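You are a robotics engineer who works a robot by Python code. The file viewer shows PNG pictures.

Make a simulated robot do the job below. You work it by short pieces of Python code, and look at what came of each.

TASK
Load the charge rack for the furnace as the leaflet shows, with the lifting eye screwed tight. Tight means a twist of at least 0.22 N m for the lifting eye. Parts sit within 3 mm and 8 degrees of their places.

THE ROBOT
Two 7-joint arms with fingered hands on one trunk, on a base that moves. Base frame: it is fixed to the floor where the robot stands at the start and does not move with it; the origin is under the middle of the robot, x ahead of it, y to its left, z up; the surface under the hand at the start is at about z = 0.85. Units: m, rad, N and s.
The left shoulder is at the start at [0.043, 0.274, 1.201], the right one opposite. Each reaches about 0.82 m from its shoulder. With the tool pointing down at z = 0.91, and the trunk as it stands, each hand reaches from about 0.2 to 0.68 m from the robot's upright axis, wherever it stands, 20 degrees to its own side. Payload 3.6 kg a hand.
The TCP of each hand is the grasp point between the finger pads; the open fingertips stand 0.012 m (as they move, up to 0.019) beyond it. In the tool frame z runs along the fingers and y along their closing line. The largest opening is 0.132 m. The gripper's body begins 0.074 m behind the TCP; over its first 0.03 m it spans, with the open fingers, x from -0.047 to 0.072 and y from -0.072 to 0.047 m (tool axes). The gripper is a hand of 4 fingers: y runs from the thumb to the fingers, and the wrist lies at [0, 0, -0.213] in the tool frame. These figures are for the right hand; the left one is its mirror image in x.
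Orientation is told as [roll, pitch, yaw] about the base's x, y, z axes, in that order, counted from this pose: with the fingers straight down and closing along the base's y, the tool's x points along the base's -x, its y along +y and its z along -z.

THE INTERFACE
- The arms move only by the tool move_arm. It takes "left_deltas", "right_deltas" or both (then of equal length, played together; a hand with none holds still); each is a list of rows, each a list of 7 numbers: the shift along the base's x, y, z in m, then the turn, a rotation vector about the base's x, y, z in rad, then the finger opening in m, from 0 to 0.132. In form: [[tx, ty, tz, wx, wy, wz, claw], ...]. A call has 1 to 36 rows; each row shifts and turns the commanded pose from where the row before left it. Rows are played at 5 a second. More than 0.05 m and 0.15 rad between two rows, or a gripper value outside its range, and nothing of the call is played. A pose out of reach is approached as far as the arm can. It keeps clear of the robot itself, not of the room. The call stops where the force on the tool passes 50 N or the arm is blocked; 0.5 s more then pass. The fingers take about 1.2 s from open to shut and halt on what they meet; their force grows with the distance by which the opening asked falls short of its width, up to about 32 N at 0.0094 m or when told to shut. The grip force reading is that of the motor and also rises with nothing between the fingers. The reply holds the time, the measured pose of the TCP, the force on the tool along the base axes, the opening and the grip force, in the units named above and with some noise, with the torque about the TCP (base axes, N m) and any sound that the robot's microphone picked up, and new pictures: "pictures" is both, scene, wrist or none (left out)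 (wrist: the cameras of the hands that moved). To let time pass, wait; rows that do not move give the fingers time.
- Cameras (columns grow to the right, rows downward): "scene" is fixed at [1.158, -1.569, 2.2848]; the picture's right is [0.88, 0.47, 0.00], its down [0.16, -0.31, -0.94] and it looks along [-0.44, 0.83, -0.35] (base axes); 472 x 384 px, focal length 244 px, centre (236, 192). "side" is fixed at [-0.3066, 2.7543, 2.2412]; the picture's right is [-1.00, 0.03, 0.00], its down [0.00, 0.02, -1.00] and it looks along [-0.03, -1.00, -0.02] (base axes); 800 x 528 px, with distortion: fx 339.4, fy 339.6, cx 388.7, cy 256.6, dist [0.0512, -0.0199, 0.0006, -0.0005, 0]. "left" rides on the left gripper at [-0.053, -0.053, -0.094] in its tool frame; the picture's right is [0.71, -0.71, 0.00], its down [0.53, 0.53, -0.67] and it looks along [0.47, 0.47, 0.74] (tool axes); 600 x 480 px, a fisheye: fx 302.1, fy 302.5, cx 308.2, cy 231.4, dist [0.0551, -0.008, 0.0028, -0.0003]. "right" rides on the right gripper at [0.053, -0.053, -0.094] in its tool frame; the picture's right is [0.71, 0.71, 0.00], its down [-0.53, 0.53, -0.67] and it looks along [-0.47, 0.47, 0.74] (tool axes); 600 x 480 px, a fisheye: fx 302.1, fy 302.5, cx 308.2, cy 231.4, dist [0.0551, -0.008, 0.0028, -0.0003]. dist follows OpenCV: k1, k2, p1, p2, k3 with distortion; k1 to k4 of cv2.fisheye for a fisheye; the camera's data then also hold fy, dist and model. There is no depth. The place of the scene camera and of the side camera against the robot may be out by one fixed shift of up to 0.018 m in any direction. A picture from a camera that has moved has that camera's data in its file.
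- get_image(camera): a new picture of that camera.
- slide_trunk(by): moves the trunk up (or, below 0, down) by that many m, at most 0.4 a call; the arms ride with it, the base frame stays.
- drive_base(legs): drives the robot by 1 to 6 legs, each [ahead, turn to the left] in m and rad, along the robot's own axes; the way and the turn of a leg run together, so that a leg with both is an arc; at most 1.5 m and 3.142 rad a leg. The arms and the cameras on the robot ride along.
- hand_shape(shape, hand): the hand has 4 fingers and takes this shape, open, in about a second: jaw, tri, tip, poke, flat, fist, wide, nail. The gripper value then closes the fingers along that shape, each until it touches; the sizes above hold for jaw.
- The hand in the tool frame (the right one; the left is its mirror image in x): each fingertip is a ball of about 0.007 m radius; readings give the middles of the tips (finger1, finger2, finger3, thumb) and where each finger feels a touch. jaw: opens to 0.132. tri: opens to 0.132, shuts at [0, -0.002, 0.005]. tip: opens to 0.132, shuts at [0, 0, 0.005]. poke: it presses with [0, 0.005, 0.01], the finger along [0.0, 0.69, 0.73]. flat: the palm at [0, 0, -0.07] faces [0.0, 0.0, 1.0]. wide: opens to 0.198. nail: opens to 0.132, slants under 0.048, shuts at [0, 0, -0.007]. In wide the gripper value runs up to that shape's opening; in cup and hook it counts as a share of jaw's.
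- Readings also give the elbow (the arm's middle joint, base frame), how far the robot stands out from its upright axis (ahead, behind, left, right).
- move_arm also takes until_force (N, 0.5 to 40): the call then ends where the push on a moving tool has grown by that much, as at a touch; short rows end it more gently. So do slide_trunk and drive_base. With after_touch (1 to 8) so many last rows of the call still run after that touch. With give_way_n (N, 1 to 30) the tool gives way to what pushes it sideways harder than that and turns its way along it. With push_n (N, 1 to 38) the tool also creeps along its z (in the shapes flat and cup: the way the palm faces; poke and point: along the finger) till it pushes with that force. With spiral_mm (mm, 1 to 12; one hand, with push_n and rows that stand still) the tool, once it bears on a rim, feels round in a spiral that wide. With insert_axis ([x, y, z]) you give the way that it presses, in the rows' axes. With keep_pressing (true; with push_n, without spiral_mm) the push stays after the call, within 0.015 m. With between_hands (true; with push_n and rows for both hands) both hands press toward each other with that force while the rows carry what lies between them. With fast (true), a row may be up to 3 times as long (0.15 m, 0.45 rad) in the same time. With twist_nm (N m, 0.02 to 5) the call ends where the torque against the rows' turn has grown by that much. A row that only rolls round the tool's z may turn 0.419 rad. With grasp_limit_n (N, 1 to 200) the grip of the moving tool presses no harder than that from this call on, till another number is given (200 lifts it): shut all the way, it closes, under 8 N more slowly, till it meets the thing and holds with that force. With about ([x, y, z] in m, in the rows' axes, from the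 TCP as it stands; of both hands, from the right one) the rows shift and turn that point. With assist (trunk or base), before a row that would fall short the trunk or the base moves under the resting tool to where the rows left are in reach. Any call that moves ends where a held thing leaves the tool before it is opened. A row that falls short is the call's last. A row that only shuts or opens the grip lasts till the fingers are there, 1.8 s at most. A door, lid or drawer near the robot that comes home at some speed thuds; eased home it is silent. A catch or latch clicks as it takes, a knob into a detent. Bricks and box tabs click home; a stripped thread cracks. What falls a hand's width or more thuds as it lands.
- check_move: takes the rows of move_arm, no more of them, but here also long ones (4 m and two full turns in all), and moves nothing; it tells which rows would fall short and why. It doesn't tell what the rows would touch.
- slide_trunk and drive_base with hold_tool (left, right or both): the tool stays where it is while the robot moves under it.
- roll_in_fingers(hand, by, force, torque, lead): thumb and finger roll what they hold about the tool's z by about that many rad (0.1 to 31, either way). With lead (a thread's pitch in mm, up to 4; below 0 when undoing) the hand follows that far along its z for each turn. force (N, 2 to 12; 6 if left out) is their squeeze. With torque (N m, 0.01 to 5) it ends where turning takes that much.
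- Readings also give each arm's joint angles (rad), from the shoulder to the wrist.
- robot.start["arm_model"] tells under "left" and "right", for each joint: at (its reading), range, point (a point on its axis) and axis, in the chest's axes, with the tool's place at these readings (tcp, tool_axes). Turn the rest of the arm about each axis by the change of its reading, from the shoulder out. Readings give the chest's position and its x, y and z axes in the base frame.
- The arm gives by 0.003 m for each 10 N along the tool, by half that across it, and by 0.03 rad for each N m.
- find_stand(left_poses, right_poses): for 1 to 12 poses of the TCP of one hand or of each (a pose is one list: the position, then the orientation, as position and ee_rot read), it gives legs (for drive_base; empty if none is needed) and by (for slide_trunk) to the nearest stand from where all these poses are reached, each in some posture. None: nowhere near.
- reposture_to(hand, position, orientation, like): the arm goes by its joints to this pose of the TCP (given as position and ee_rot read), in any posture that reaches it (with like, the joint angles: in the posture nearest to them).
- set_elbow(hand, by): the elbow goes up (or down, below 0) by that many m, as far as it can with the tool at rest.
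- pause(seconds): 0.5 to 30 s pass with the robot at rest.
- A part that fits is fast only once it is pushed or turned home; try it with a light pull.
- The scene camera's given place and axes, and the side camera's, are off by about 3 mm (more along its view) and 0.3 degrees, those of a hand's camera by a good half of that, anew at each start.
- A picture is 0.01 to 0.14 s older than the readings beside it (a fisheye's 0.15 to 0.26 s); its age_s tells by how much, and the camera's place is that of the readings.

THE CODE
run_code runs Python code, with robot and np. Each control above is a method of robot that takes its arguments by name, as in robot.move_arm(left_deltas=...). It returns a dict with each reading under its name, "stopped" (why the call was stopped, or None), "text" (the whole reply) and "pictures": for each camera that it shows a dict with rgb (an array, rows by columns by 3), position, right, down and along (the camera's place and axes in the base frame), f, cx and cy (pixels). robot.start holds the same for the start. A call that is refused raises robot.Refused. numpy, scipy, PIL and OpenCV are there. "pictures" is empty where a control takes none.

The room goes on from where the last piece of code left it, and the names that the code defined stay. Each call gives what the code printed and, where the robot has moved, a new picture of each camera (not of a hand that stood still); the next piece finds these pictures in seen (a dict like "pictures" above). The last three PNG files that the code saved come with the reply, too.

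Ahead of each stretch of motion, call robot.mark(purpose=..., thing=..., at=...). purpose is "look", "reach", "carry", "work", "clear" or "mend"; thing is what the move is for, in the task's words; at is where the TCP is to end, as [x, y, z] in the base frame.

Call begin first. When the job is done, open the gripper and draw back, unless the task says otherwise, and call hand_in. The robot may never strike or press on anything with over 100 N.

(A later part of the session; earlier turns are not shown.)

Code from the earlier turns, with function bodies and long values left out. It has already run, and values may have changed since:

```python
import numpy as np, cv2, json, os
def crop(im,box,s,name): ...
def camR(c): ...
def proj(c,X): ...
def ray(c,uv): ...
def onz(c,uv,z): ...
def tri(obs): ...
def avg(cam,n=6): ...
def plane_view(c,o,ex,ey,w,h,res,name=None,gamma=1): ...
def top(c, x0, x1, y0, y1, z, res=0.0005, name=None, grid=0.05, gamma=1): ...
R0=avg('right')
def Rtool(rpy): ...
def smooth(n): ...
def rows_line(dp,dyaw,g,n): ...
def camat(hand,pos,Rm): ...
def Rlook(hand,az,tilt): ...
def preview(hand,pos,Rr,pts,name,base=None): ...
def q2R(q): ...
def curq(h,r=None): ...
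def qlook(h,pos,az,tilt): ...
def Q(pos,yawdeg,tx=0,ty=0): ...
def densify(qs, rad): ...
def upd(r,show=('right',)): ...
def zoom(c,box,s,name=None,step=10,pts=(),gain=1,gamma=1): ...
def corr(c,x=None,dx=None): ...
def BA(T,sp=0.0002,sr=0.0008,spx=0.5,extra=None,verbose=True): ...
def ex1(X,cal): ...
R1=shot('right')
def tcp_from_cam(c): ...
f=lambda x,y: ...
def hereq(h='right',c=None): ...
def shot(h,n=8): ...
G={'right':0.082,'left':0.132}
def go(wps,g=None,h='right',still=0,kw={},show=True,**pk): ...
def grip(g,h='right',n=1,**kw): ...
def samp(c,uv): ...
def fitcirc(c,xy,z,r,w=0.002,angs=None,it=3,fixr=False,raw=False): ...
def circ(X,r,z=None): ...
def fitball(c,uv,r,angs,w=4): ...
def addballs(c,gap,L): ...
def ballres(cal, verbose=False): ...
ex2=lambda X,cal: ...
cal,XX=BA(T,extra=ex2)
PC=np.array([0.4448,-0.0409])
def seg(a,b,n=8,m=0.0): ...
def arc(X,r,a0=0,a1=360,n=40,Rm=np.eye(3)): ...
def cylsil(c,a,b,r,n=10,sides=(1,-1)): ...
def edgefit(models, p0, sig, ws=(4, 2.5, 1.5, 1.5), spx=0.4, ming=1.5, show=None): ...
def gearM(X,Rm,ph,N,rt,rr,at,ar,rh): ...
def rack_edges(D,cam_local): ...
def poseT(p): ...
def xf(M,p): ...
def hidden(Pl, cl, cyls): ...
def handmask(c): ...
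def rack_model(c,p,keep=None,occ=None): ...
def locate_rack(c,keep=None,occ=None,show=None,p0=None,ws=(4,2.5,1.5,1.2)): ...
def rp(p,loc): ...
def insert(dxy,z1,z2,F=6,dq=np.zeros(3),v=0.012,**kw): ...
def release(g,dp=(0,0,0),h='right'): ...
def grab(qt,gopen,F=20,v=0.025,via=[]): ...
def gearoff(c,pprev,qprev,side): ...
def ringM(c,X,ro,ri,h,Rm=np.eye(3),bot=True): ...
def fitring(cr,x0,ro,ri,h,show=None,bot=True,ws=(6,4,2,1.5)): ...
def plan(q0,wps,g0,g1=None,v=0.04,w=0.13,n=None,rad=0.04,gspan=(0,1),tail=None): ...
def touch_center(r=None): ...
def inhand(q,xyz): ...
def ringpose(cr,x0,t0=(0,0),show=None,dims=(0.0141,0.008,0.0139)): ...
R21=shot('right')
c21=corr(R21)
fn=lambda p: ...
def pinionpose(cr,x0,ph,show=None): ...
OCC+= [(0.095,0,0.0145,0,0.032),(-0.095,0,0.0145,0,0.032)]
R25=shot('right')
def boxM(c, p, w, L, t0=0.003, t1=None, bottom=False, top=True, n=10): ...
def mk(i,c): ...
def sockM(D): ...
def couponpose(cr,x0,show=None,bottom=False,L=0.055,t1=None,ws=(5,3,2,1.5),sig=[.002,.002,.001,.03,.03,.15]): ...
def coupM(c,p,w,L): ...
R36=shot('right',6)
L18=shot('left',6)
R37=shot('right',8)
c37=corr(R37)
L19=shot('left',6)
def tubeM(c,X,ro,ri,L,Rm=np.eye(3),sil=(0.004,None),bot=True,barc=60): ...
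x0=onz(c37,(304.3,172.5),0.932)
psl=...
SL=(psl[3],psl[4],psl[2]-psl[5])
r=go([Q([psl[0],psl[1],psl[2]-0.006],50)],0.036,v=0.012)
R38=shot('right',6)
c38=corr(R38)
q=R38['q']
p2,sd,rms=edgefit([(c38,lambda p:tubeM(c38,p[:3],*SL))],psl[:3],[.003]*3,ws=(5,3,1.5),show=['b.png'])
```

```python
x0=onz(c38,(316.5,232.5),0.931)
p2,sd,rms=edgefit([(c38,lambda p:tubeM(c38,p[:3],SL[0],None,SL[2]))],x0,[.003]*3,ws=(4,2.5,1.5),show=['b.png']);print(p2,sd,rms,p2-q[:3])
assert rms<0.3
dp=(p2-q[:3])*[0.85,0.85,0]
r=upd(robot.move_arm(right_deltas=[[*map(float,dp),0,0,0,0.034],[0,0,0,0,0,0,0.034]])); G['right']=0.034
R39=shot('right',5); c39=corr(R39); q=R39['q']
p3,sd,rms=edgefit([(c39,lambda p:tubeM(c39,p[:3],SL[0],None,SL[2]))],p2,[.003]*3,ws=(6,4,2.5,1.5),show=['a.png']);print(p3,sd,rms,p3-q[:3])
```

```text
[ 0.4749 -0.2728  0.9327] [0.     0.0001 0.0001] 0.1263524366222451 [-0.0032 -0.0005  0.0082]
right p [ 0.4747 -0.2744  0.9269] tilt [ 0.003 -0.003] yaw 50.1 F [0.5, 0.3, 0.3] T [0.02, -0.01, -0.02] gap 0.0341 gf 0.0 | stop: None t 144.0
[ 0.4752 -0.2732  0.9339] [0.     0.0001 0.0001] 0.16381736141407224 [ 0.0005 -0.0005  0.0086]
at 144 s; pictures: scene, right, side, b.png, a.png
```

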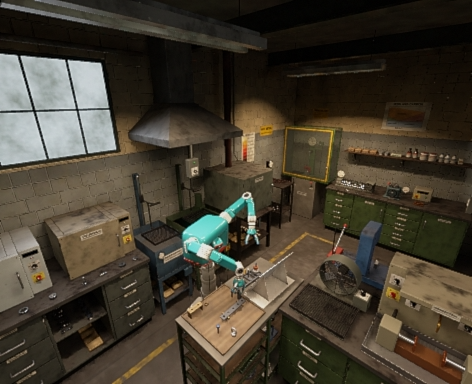

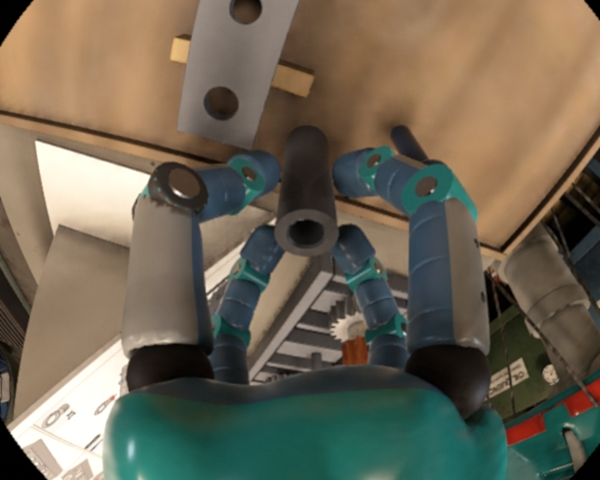

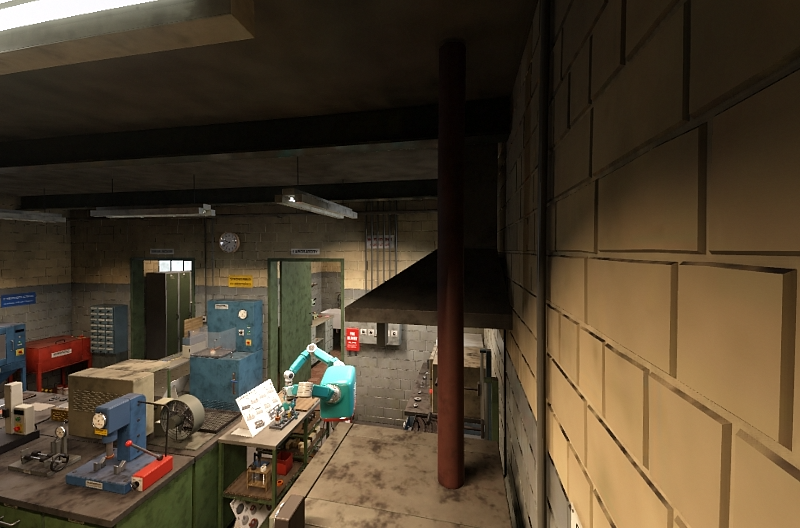

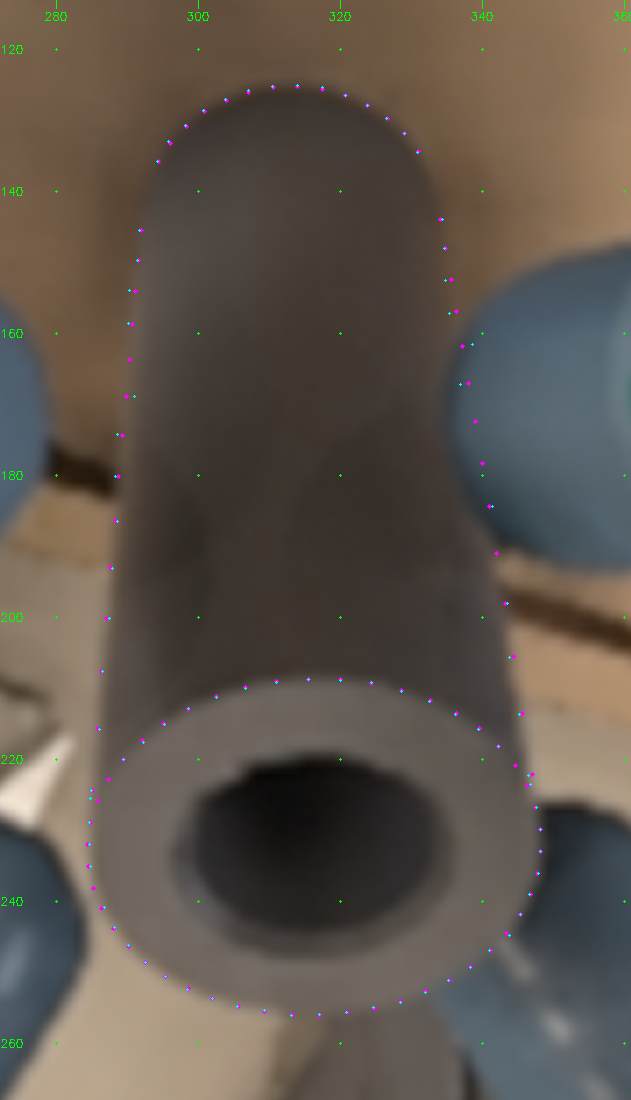

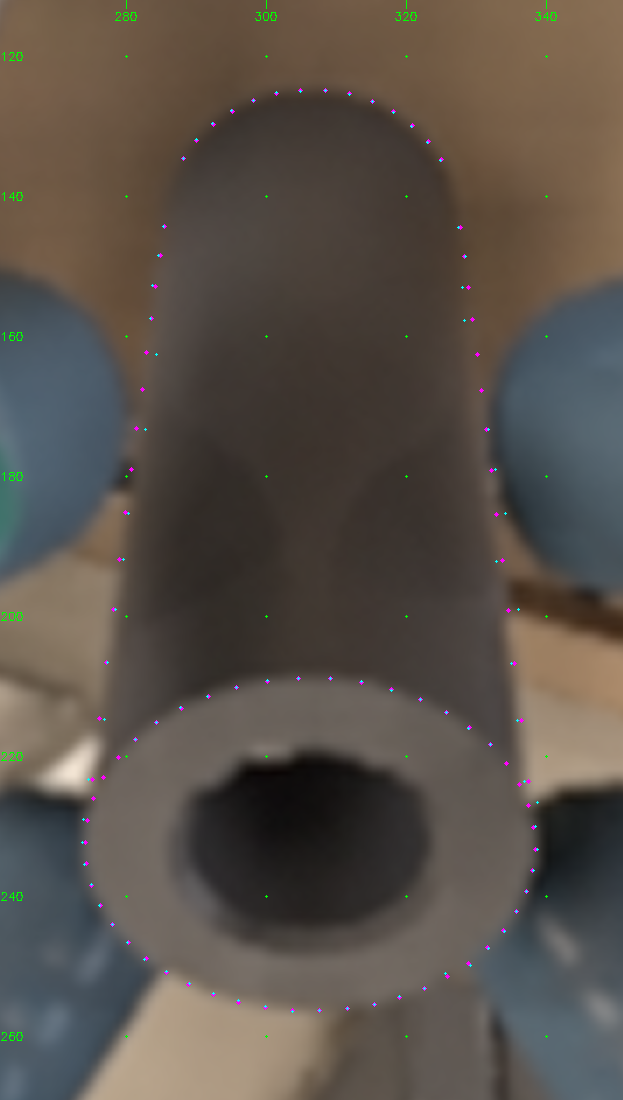

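```python
r=grip(0.0,n=3,grasp_limit_n=16); print(r.get('right_touch'))
assert all(t is not None for t in r['right_touch'])
robot.mark(purpose='carry',thing='sleeve',at=[0.4448,-0.0409,0.939])
q=hereq()
r=go([Q([q[0],q[1],1.068],45),Q([*PC,1.068],27),Q([*PC,1.041],27)],rad=[0.06,0.02],v=0.035)
print(r['right_joint angles'],r['right_touch'])
R40=shot('right',8); c40=corr(R40); q=R40['q']; L20=shot('left',8)
zoom(R40,(230,60,390,270),6,'a.png',10,gamma=0.7)
zoom(L20,(235,225,315,345),10,'b.png',10,gain=1.4);
```

```text
right p [ 0.4741 -0.2732  0.9253] tilt [ 0.002 -0.001] yaw 50.1 F [0.2, 0.3, 0.2] T [-0.01, 0.01, 0.01] gap 0.0215 gf 16.0 | stop: None t 145.8
   tips [[0.016, -0.0001, 0.0039], [-0.0001, 0.0156, 0.0038], [-0.0153, 0.0004, 0.0045], [0.0005, -0.0162, 0.005]]
[[0.0125, 0.0002, 0.0037], [0.0002, 0.0101, 0.0043], [-0.0119, 0.0, 0.004], [-0.0004, -0.0115, 0.0049]]
right p [ 0.4424 -0.0398  1.0419] tilt [-0.003 -0.007] yaw 27.3 F [-0.6, 0.3, -1.5] T [0.01, -0.03, -0.02] gap 0.0214 gf 16.3 | stop: None t 149.1
   n 15 cam-tcp [ 0.4437 -0.0405  1.0415] err mm [-1.1  0.4  0.5] tilt [-0.0025 -0.0075]
[2.231, 0.517, -2.035, 1.574, -0.791, 1.051, 2.175] [[0.0113, 0.0005, 0.0038], [-0.0007, 0.0107, 0.0036], [-0.0114, 0.0001, 0.0046], [-0.0001, -0.0121, 0.005]]
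at 149 s; pictures: scene, right, side, a.png, b.png
```

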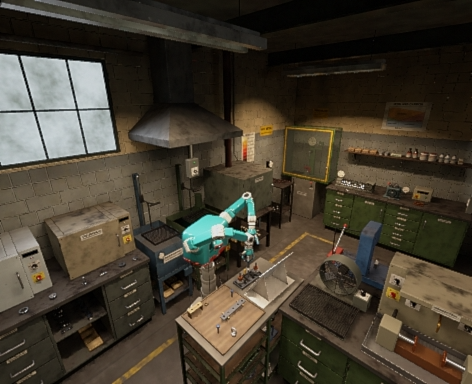

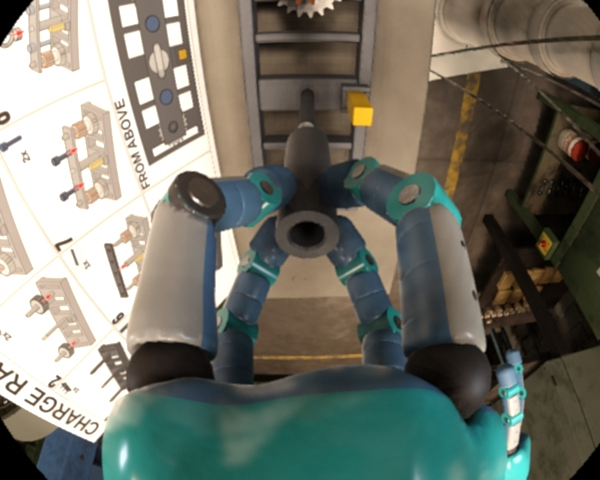

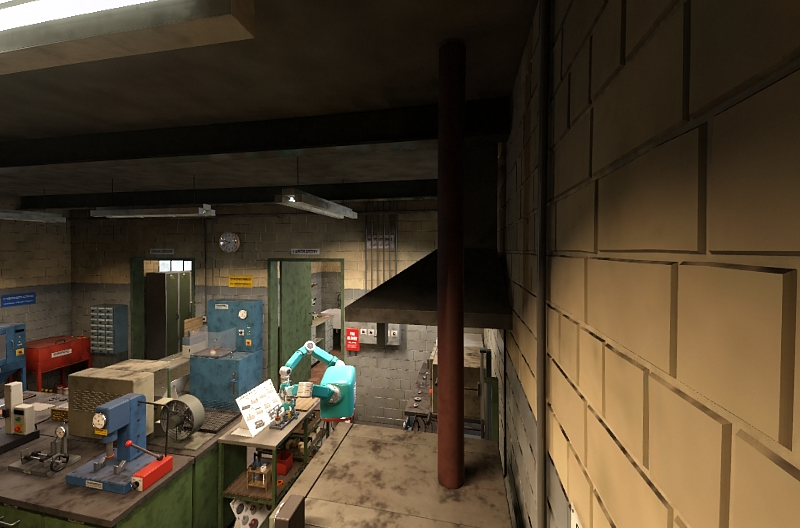

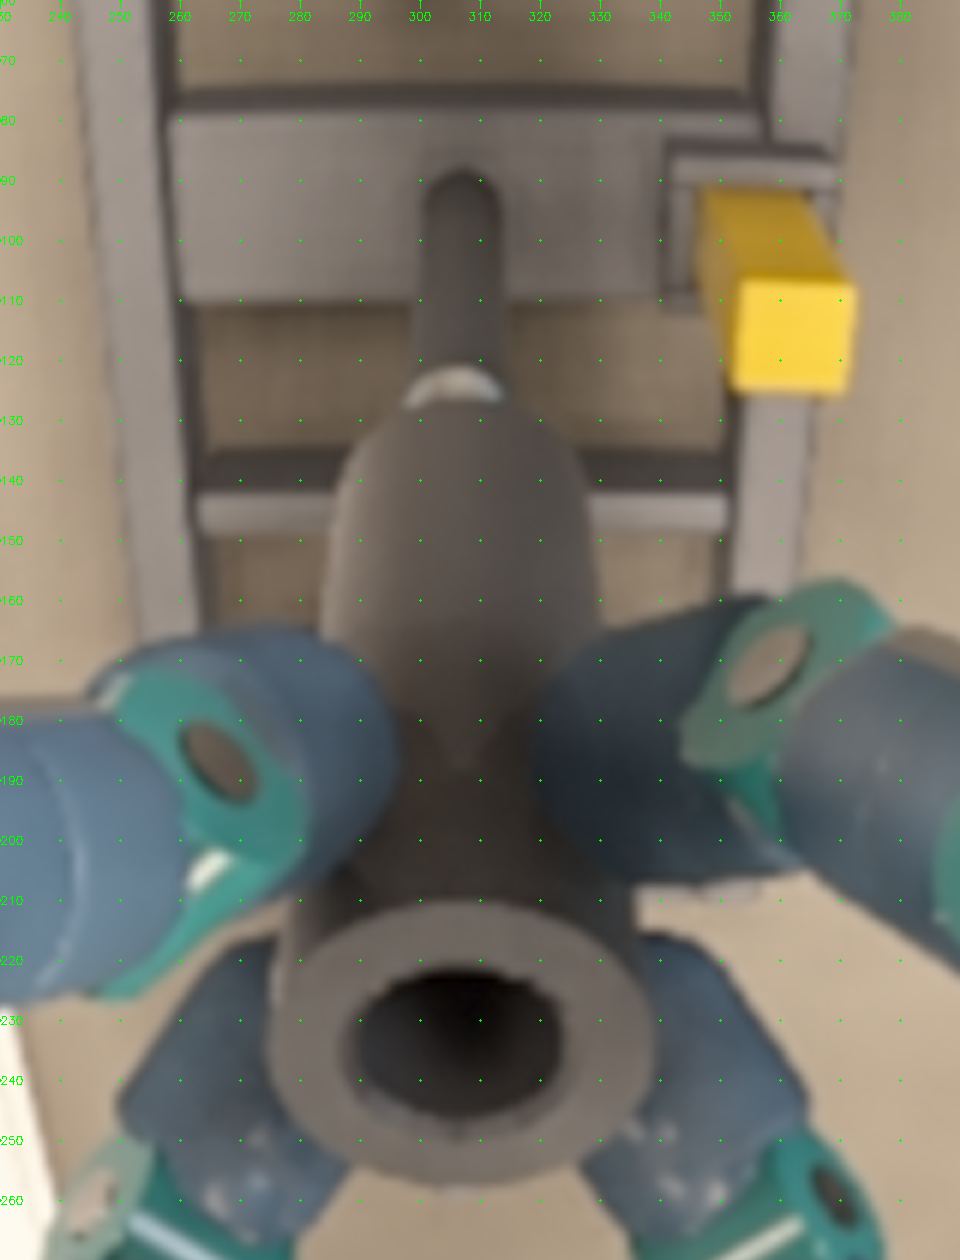

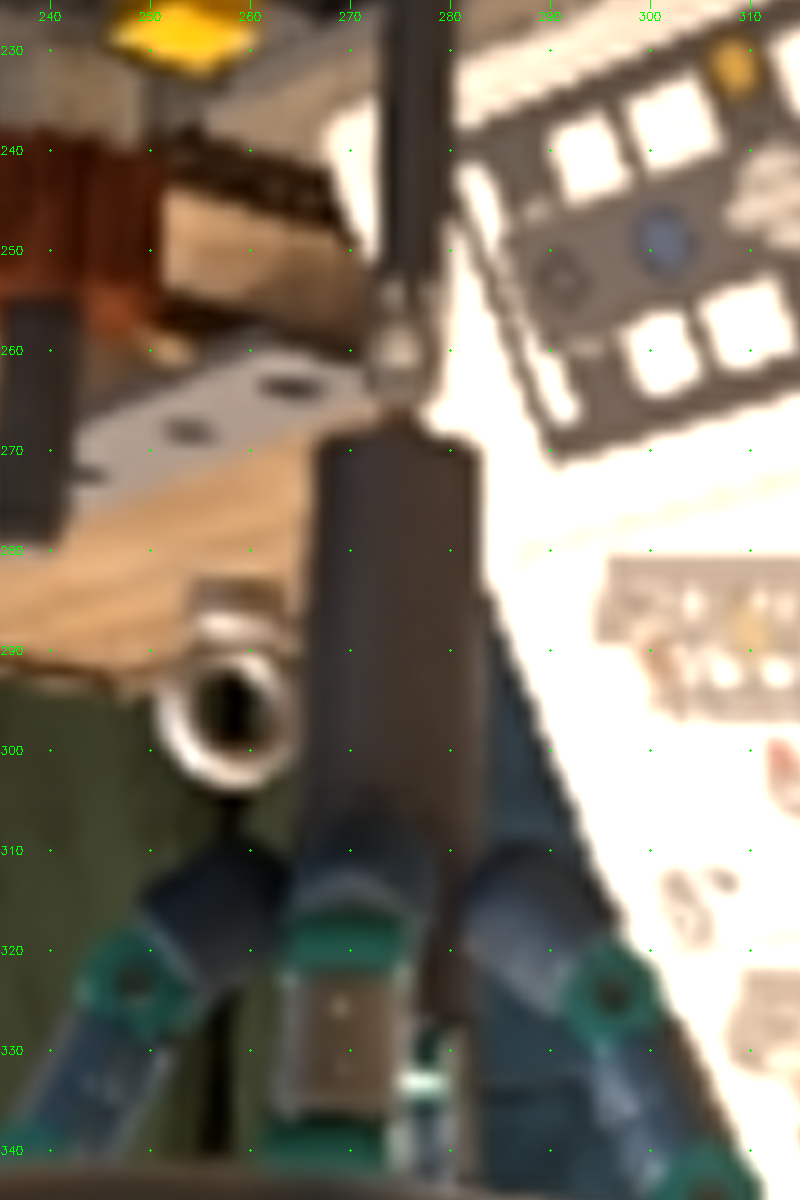

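```python
r=insert(np.array([0.0002,-0.0009]),q[2]-0.003,0.99,F=3,v=0.008)
R41=shot('right',6); c41=corr(R41); q=R41['q']; L21=shot('left',6)
zoom(R41,(230,60,390,270),6,'a.png',10,gamma=0.7)
zoom(L21,(235,190,315,310),10,'b.png',10,gain=1.4)
OCC+=[(0.095,0,0.021,0,0.057),(-0.095,0,0.021,0,0.057),(0,0.04,0.011,0,0.056)]
p41=locate_rack(R41,lambda u,v:(v<160)&((abs(u-307)>26)|(v<112)))
print(rp(p41,[0,0,0.07])-q[:3])
```

```text
right p [ 0.4444 -0.0423  0.9894] tilt [-0.001 -0.006] yaw 27.3 F [-0.5, 1.1, -0.6] T [0.04, -0.03, 0.02] gap 0.021 gf 15.5 | stop: None t 151.9
   n 9 cam-tcp [ 0.445  -0.042   0.9887] err mm [ 1.1 -0.6 -1.3] tilt [-0.0019 -0.0058]
rack [-0.0917  0.1132 -0.7756 -0.9615  0.6705  0.7871] sd [0.09 0.07 0.26 2.92 2.91 1.42] rms 0.26 n 104
[-0.0002  0.0013 -0.048 ]
at 152 s; pictures: scene, right, side, a.png, b.png
```

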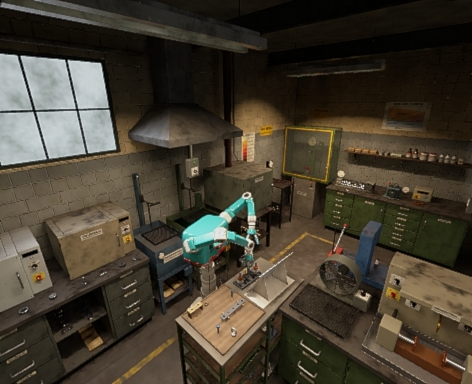

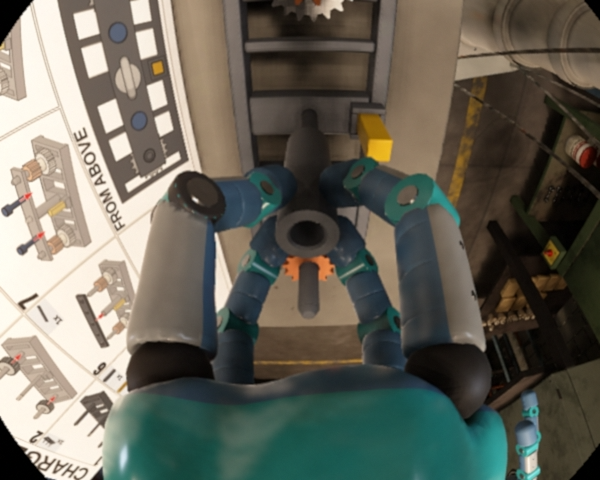

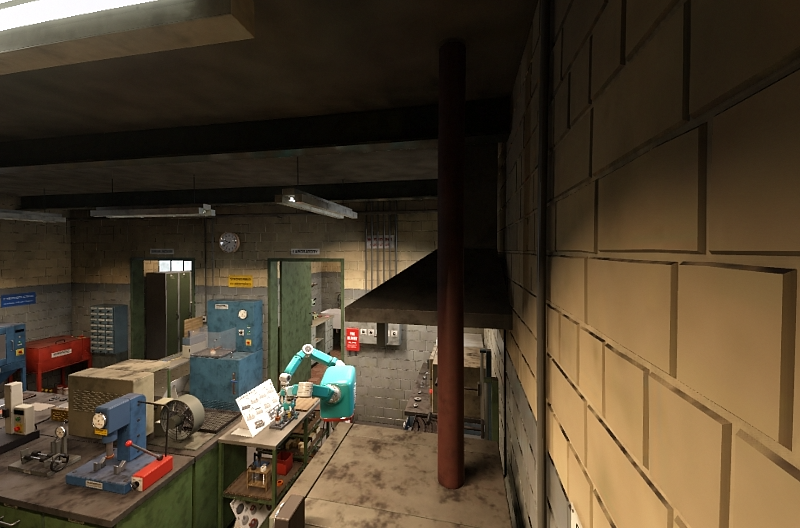

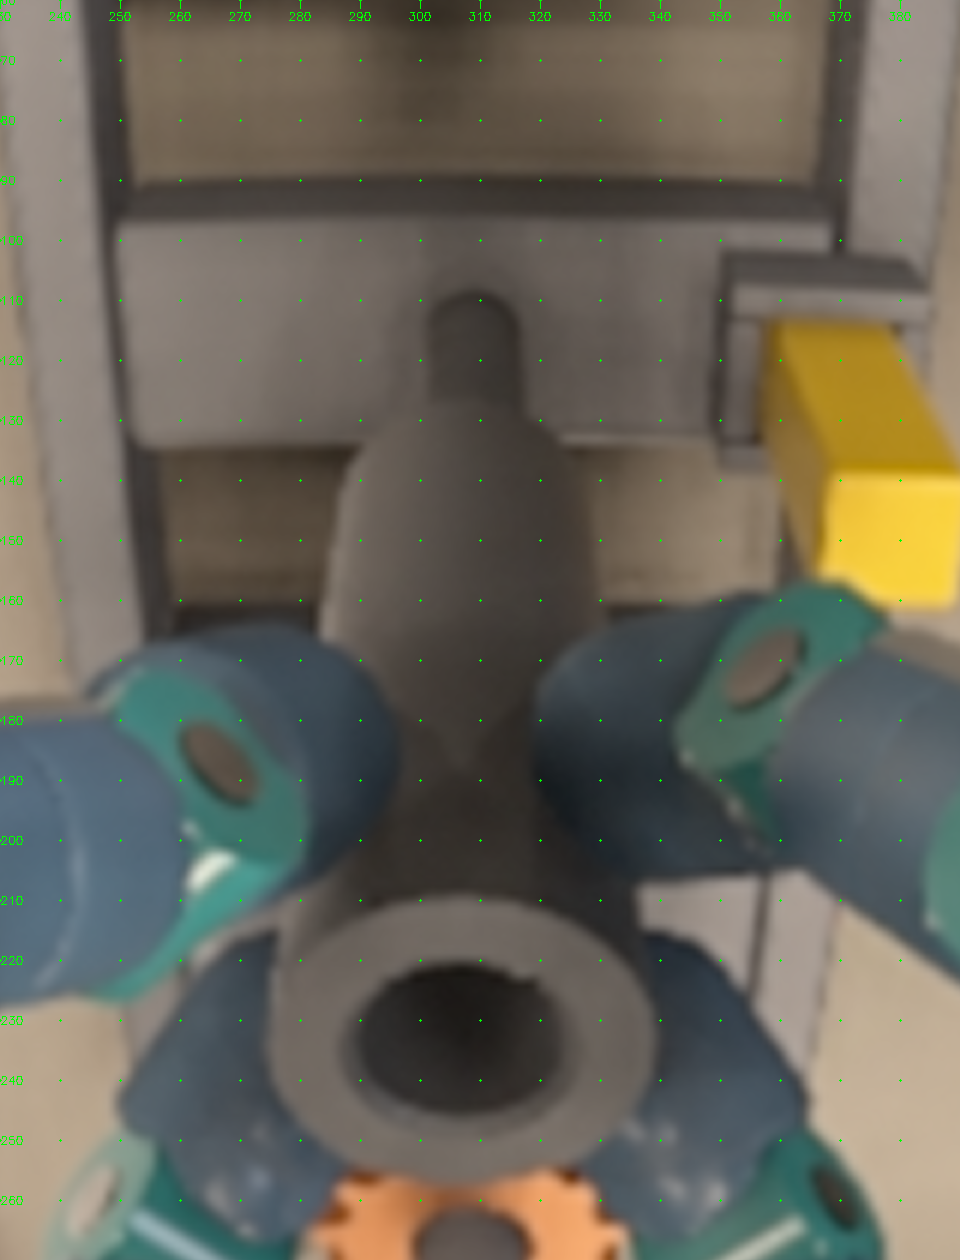

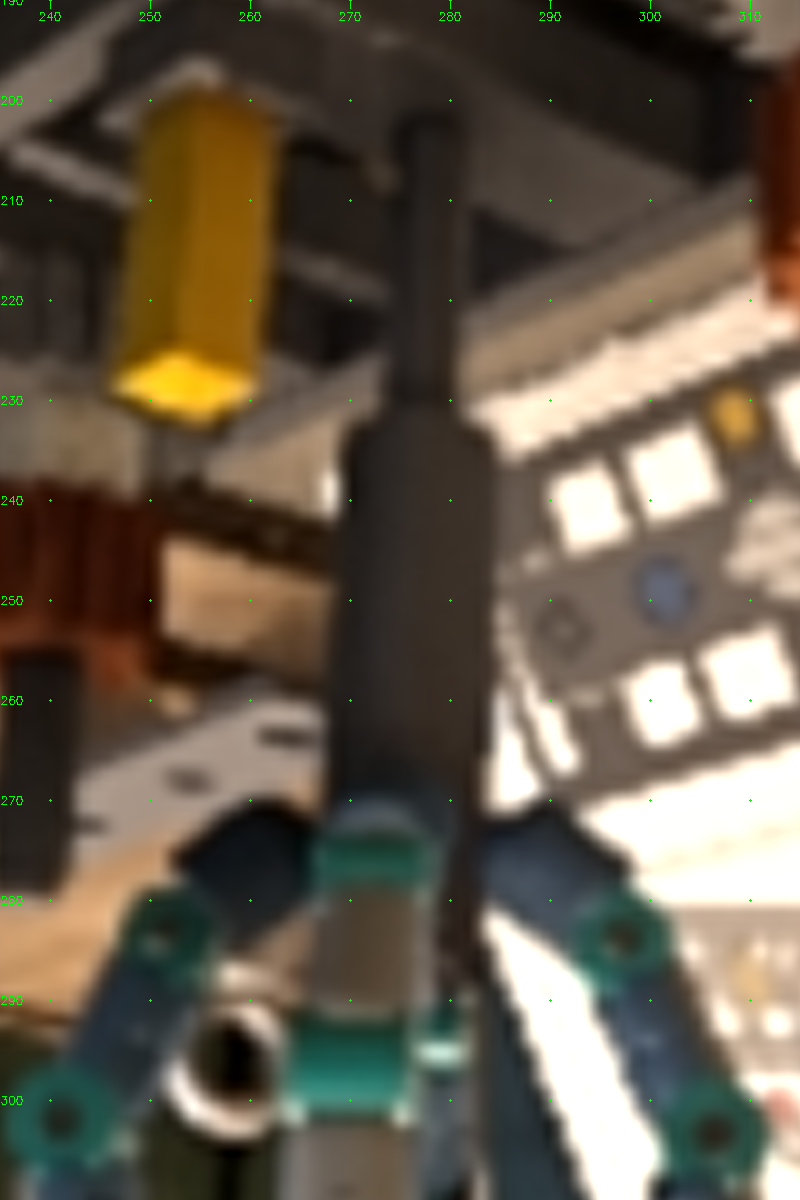

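```python
r=insert(np.array([-0.0004,0.0006]),q[2]-0.006,0.935,F=4,v=0.008)
R42=shot('right',4)
BAR=dict(hl=0.115,hw=0.02,h1=0.095,h2=0.05,r1=0.0085,r2=0.006,r0=0.0065,th=0.008)
def barM(D,n=30):
    E=[]
    for s in(1,-1):
        E+=[seg([-D['hl']+0.003,s*D['hw'],0],[D['hl']-0.003,s*D['hw'],0],n),seg([s*D['hl'],-D['hw'],0],[s*D['hl'],D['hw'],0],8,0.1),arc([s*D['h1'],0,0],D['r1'],n=20),arc([s*D['h2'],0,0],D['r2'],n=16)]
    E.append(arc([0,0,0],D['r0'],n=16)); return np.vstack(E)
def visible(c,M,keep=None):
    uv=proj(c,M[:,:3]); ok=(uv[:,0]>4)&(uv[:,0]<595)&(uv[:,1]>4)&(uv[:,1]<350)
    ok&=~handmask(c)[np.clip(uv[:,1].astype(int),0,479),np.clip(uv[:,0].astype(int),0,599)]
    if keep: ok&=keep(uv[:,0],uv[:,1])
    return ok
h5=XX['barhole5'];h4=XX['barhole4']; c0=corr(R0); h1=onz(c0,f(799,563),0.8788); hc_=onz(c0,f(673,404),0.8788); h2=onz(c0,f(740,489),0.8788); print(h1,h2,hc_,h4,h5)
PB=np.array([*(h1+h5)/2,0,0,np.arctan2(*(h1-h5)[1::-1])]); print(PB,np.degrees(PB[5]),np.linalg.norm(h1-h5)/2,np.linalg.norm(h2-h4)/2)
bk=['hl','hw','h1','h2','r1','r2','r0']
views=[(R0,lambda u,v:u>175),(R21,None),(R25,lambda u,v:v<130),(R37,None),(R1,lambda u,v:v<160)]
ms=[]
for i,(cr,kp) in enumerate(views):
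    c=corr(cr); ok=visible(c,xf(barM(BAR),PB),kp)
    ms.append((c,lambda p,i=i,ok=ok:xf(barM({**BAR,**dict(zip(bk,p[:7]))})[ok],[*(p[7:10]+p[11+3*i:14+3*i]),0,0,p[10]])))
pb,sd,rms=edgefit(ms,[BAR[k] for k in bk]+[*PB[:3],PB[5]]+[0]*15,[.002]*7+[.003]*3+[.02]+[.001]*15,ws=(6,4,2.5,1.5,1.5),show=['a.png','b.png',None,'c.png',None])
print(dict(zip(bk,np.round(pb[:7]*1e3,2))),pb[7:11],np.degrees(pb[10]),rms,pb[11:]*1e3)
```

```text
right p [ 0.4447 -0.0422  0.9395] tilt [-0.001 -0.006] yaw 27.3 F [0.9, 2.4, 0.0] T [0.01, 0.03, 0.01] gap 0.0209 gf 15.4 | stop: stopped in row 9 (right hand): the force on the tool changed by as much as was asked; the commanded pose now lies on the row's line, as far along as the tool got t 154.9
   n 9 cam-tcp [ 0.4455 -0.0425  0.9384] err mm [ 0.9 -1.1  3.4] tilt [-0.0014 -0.0054]
[ 0.5172 -0.3026  0.8788] [ 0.5057 -0.3468  0.8788] [ 0.4929 -0.3947  0.8788] [ 0.4808 -0.4431  0.8784] [ 0.4689 -0.4862  0.8788]
[ 0.4931 -0.3944  0.8788  0.      0.      1.3134] 75.25410638662149 0.09491924593953172 0.04970630240268363
{'hl': 114.93, 'hw': 19.79, 'h1': 95.02, 'h2': 50.36, 'r1': 8.29, 'r2': 6.63, 'r0': 6.26} [ 0.494  -0.3941  0.8774  1.3132] 75.23881953180138 0.11086678686890811 [-0.336  -0.5889  0.2779  0.1795  0.3505  0.3316 -0.5434  0.1808 -1.147   2.1512  0.2068 -1.3783  0.02   -0.1683  1.3593]
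at 155 s; pictures: scene, right, side, a.png, b.png, c.png
```

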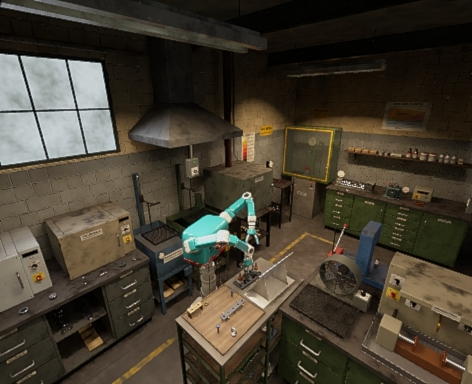

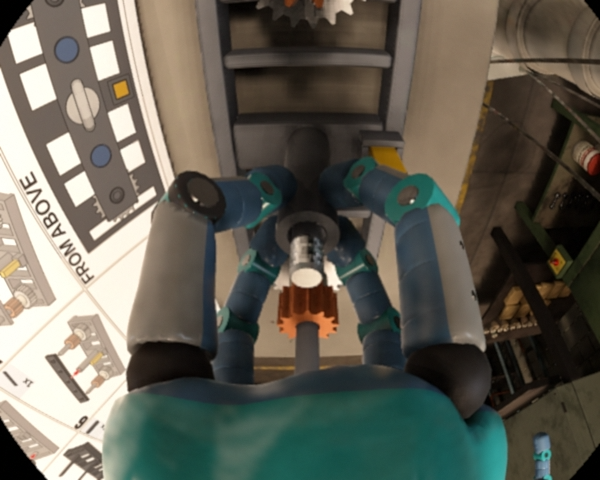

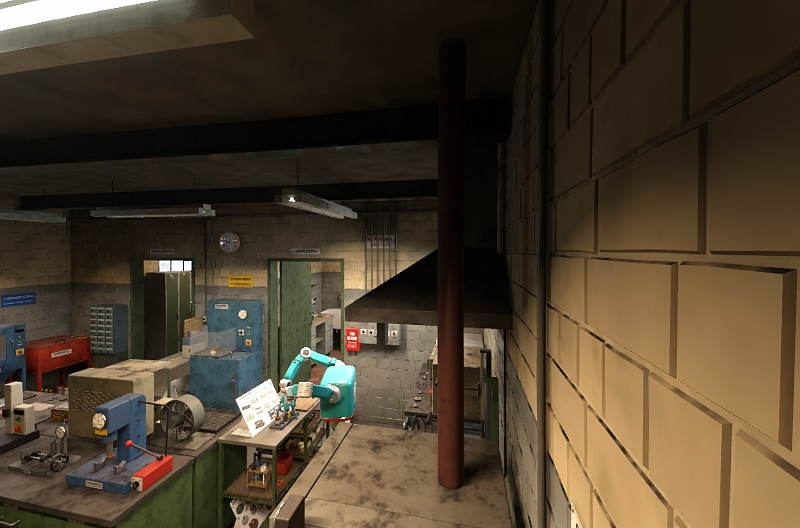

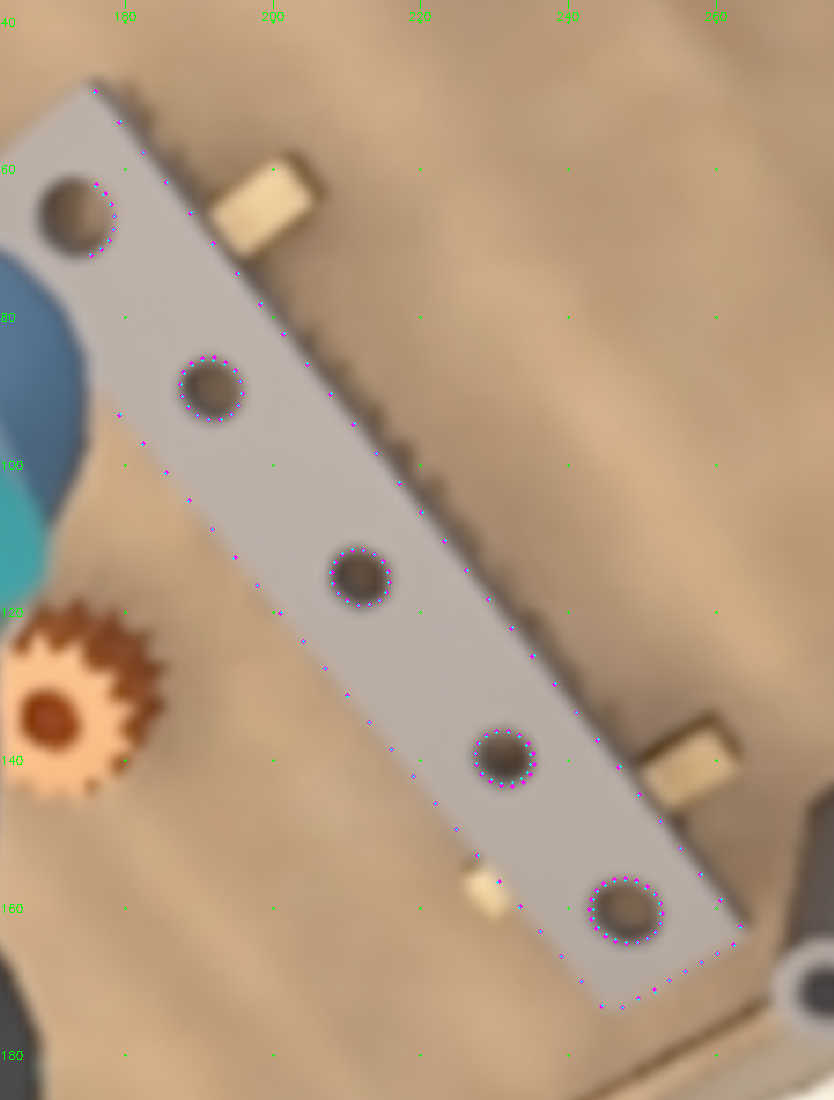

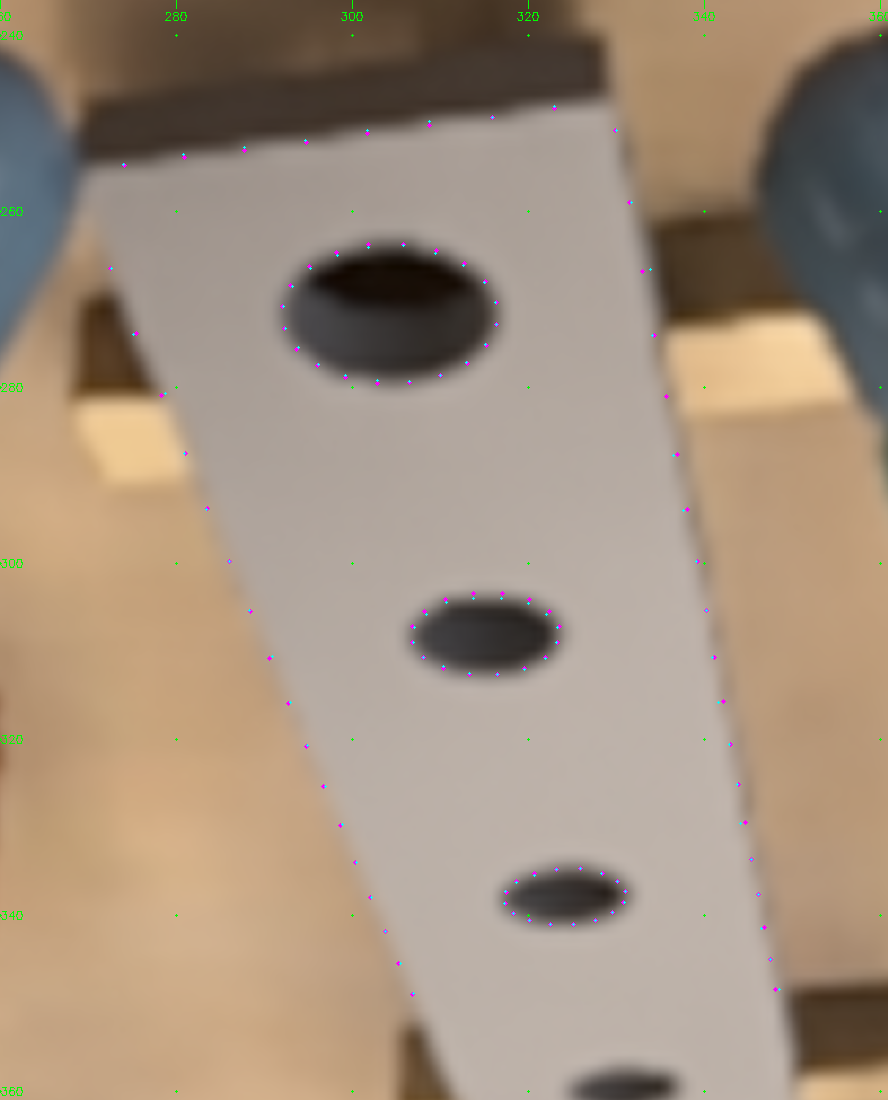

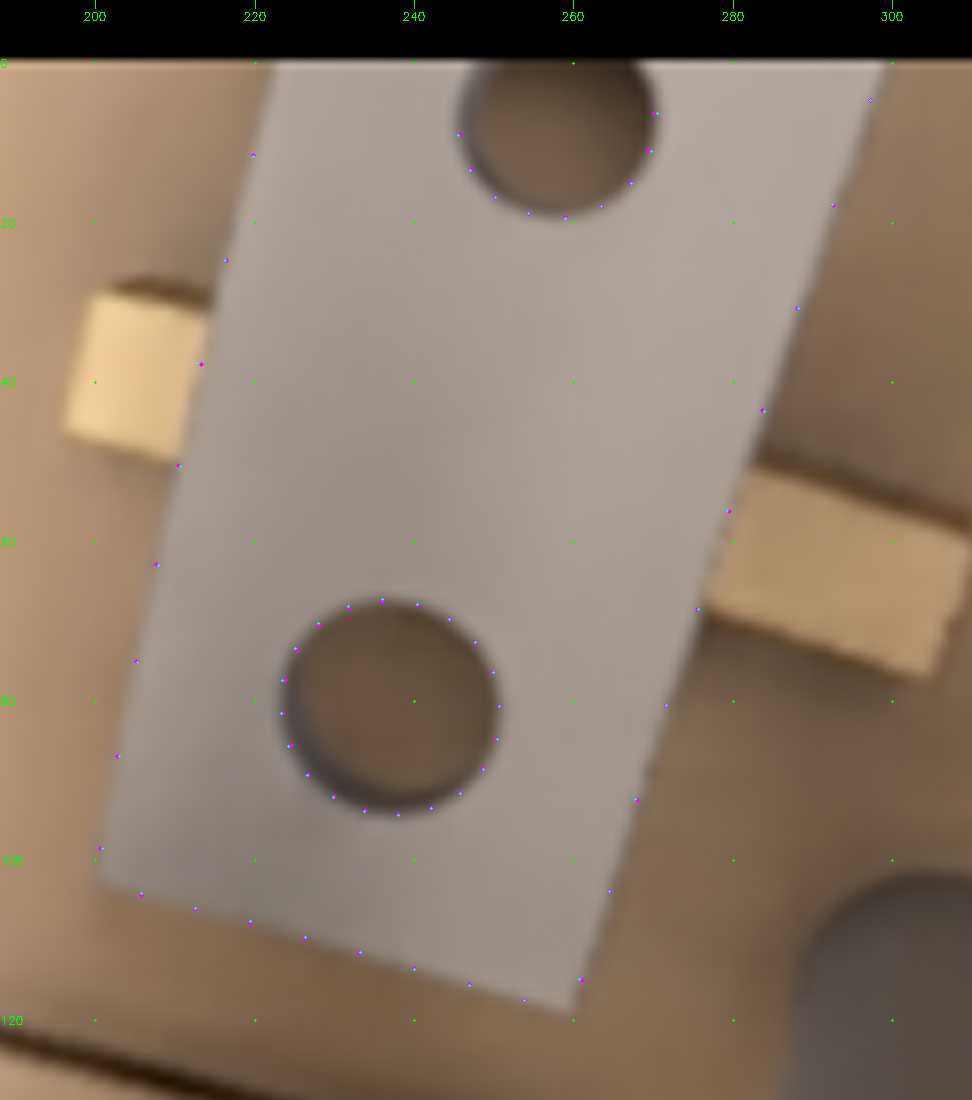

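```python
BAR.update(zip(bk,pb[:7])); PB=np.array([*pb[7:10],0,0,pb[10]])
e=xf(np.array([[-BAR['hl'],0,-t,0,0,0] for t in(0,0.005,0.006,0.007,0.008)]),[*(pb[7:10]+pb[14:17]),0,0,pb[10]]); print(proj(c21,e[:,:3]))
robot.mark(purpose='clear',thing='sleeve',at=[0.445,-0.042,1.01])
release(0.04,(0,0.0005,0))
q=hereq(); ywB=np.degrees(PB[5])-45
robot.mark(purpose='reach',thing='top bar',at=[0.494,-0.394,0.8795])
r=go([Q([q[0],q[1],1.015],27),Q([0.44,-0.28,1.01],ywB),Q([*PB[:2],0.99],ywB),Q([*PB[:2],0.908],ywB)],0.082,v=0.045,rad=[0.025,0.08,0.045],gspan=(0.15,0.8))
R43=shot('right',8); c43=corr(R43); q=R43['q']; L22=shot('left',6)
def barpose(cr,p0,keep=None,show=None,sig=[.003]*3+[.005,.005,.03],ws=(7,4,2.5,1.5,1.5),ex=None):
    c=corr(cr); M=barM(BAR,60); ok=visible(c,xf(M,p0),keep)
    if ex is not None: ok&=ex(M)
    M=M[ok]
    p,sd,rms=edgefit([(c,lambda p:xf(M,p))],p0,sig,ws=ws,show=[show]); print('bar',p,'yaw %.2f'%np.degrees(p[5]),'sd',np.round(sd*1e3,1),'rms %.2f'%rms,'rel',p[:3]-cr['q'][:3]); return p
pb1=barpose(R43,PB,show='a.png')
zoom(L22,(200,175,360,305),7,'b.png',10,gain=1.5);
```

```text
[[298.2245 251.6203]
 [298.3776 246.0706]
 [298.4078 244.9851]
 [298.4378 243.9075]
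 [298.4676 242.8379]]
right p [ 0.4431 -0.0428  0.9404] tilt [-0.003 -0.007] yaw 27.3 F [-0.7, -0.4, -0.1] T [0.01, -0.02, -0.02] gap 0.0408 gf 0.0 | stop: None t 156.3
right p [ 0.4923 -0.3927  0.9096] tilt [-0.002  0.003] yaw 29.9 F [-0.2, 0.3, 1.0] T [0.02, -0.02, 0.01] gap 0.082 gf 0.0 | stop: None t 159.8
   n 15 cam-tcp [ 0.4932 -0.3929  0.9088] err mm [-0.8  1.2  0.8] tilt [-0.0023  0.0029]
bar [ 0.4939 -0.3946  0.8775  0.0002  0.0011  1.313 ] yaw 75.23 sd [0.  0.1 0.1 1.8 4.7 0.5] rms 0.29 rel [ 0.0007 -0.0017 -0.0312]
at 160 s; pictures: scene, right, side, a.png, b.png
```

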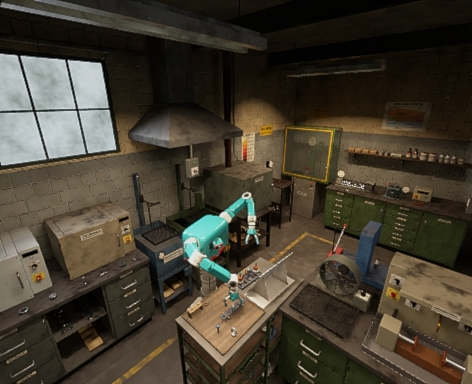

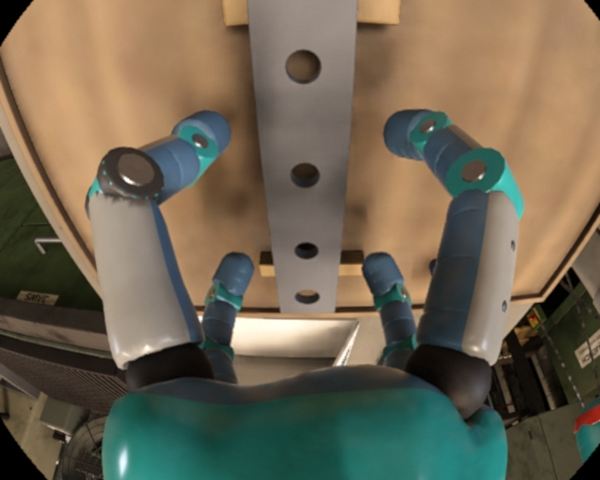

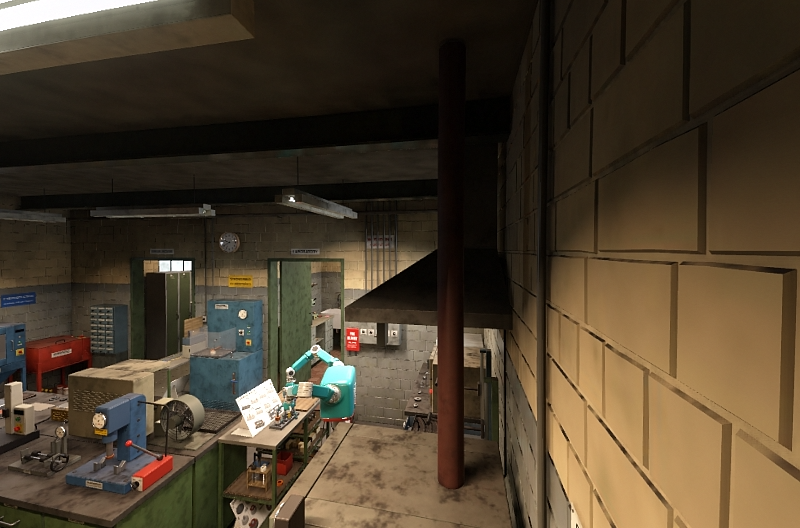

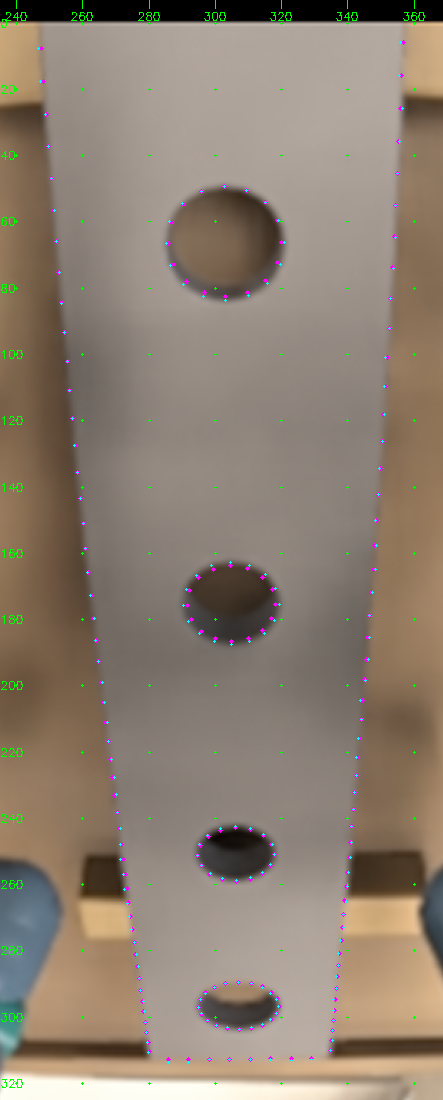

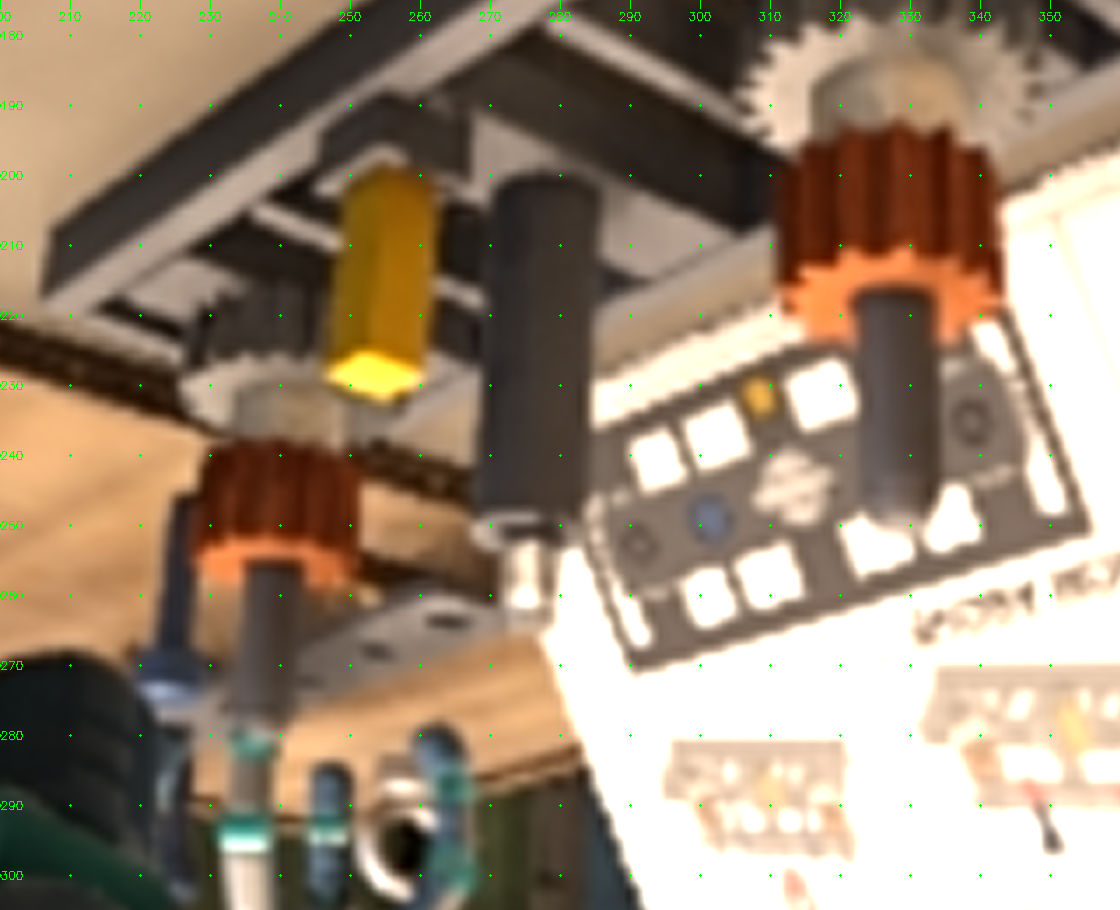

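```python
BAR.update(r0=0.0067,r2=0.0067,r1=0.0084,th=0.007)
r=go([Q([pb1[0],pb1[1],pb1[2]+0.0015],np.degrees(pb1[5])-45)],0.078,v=0.01)
R44=shot('right',6); q=R44['q']; pb2=barpose(R44,pb1,show='a.png')
```

```text
right p [ 0.4935 -0.3944  0.8793] tilt [ 0.002 -0.003] yaw 30.3 F [0.2, -0.2, -0.3] T [-0.01, -0.03, -0.02] gap 0.077 gf 0.2 | stop: None t 161.2
   n 5 cam-tcp [ 0.4941 -0.3953  0.8779] err mm [ 0.2 -0.7 -1.1] tilt [ 0.0007 -0.0033]
bar [ 0.4946 -0.3949  0.878   0.0029 -0.      1.3129] yaw 75.22 sd [0.  0.1 0.1 1.6 4.5 0.4] rms 0.30 rel [0.0005 0.0004 0.0001]
at 161 s; pictures: scene, right, side, a.png
```

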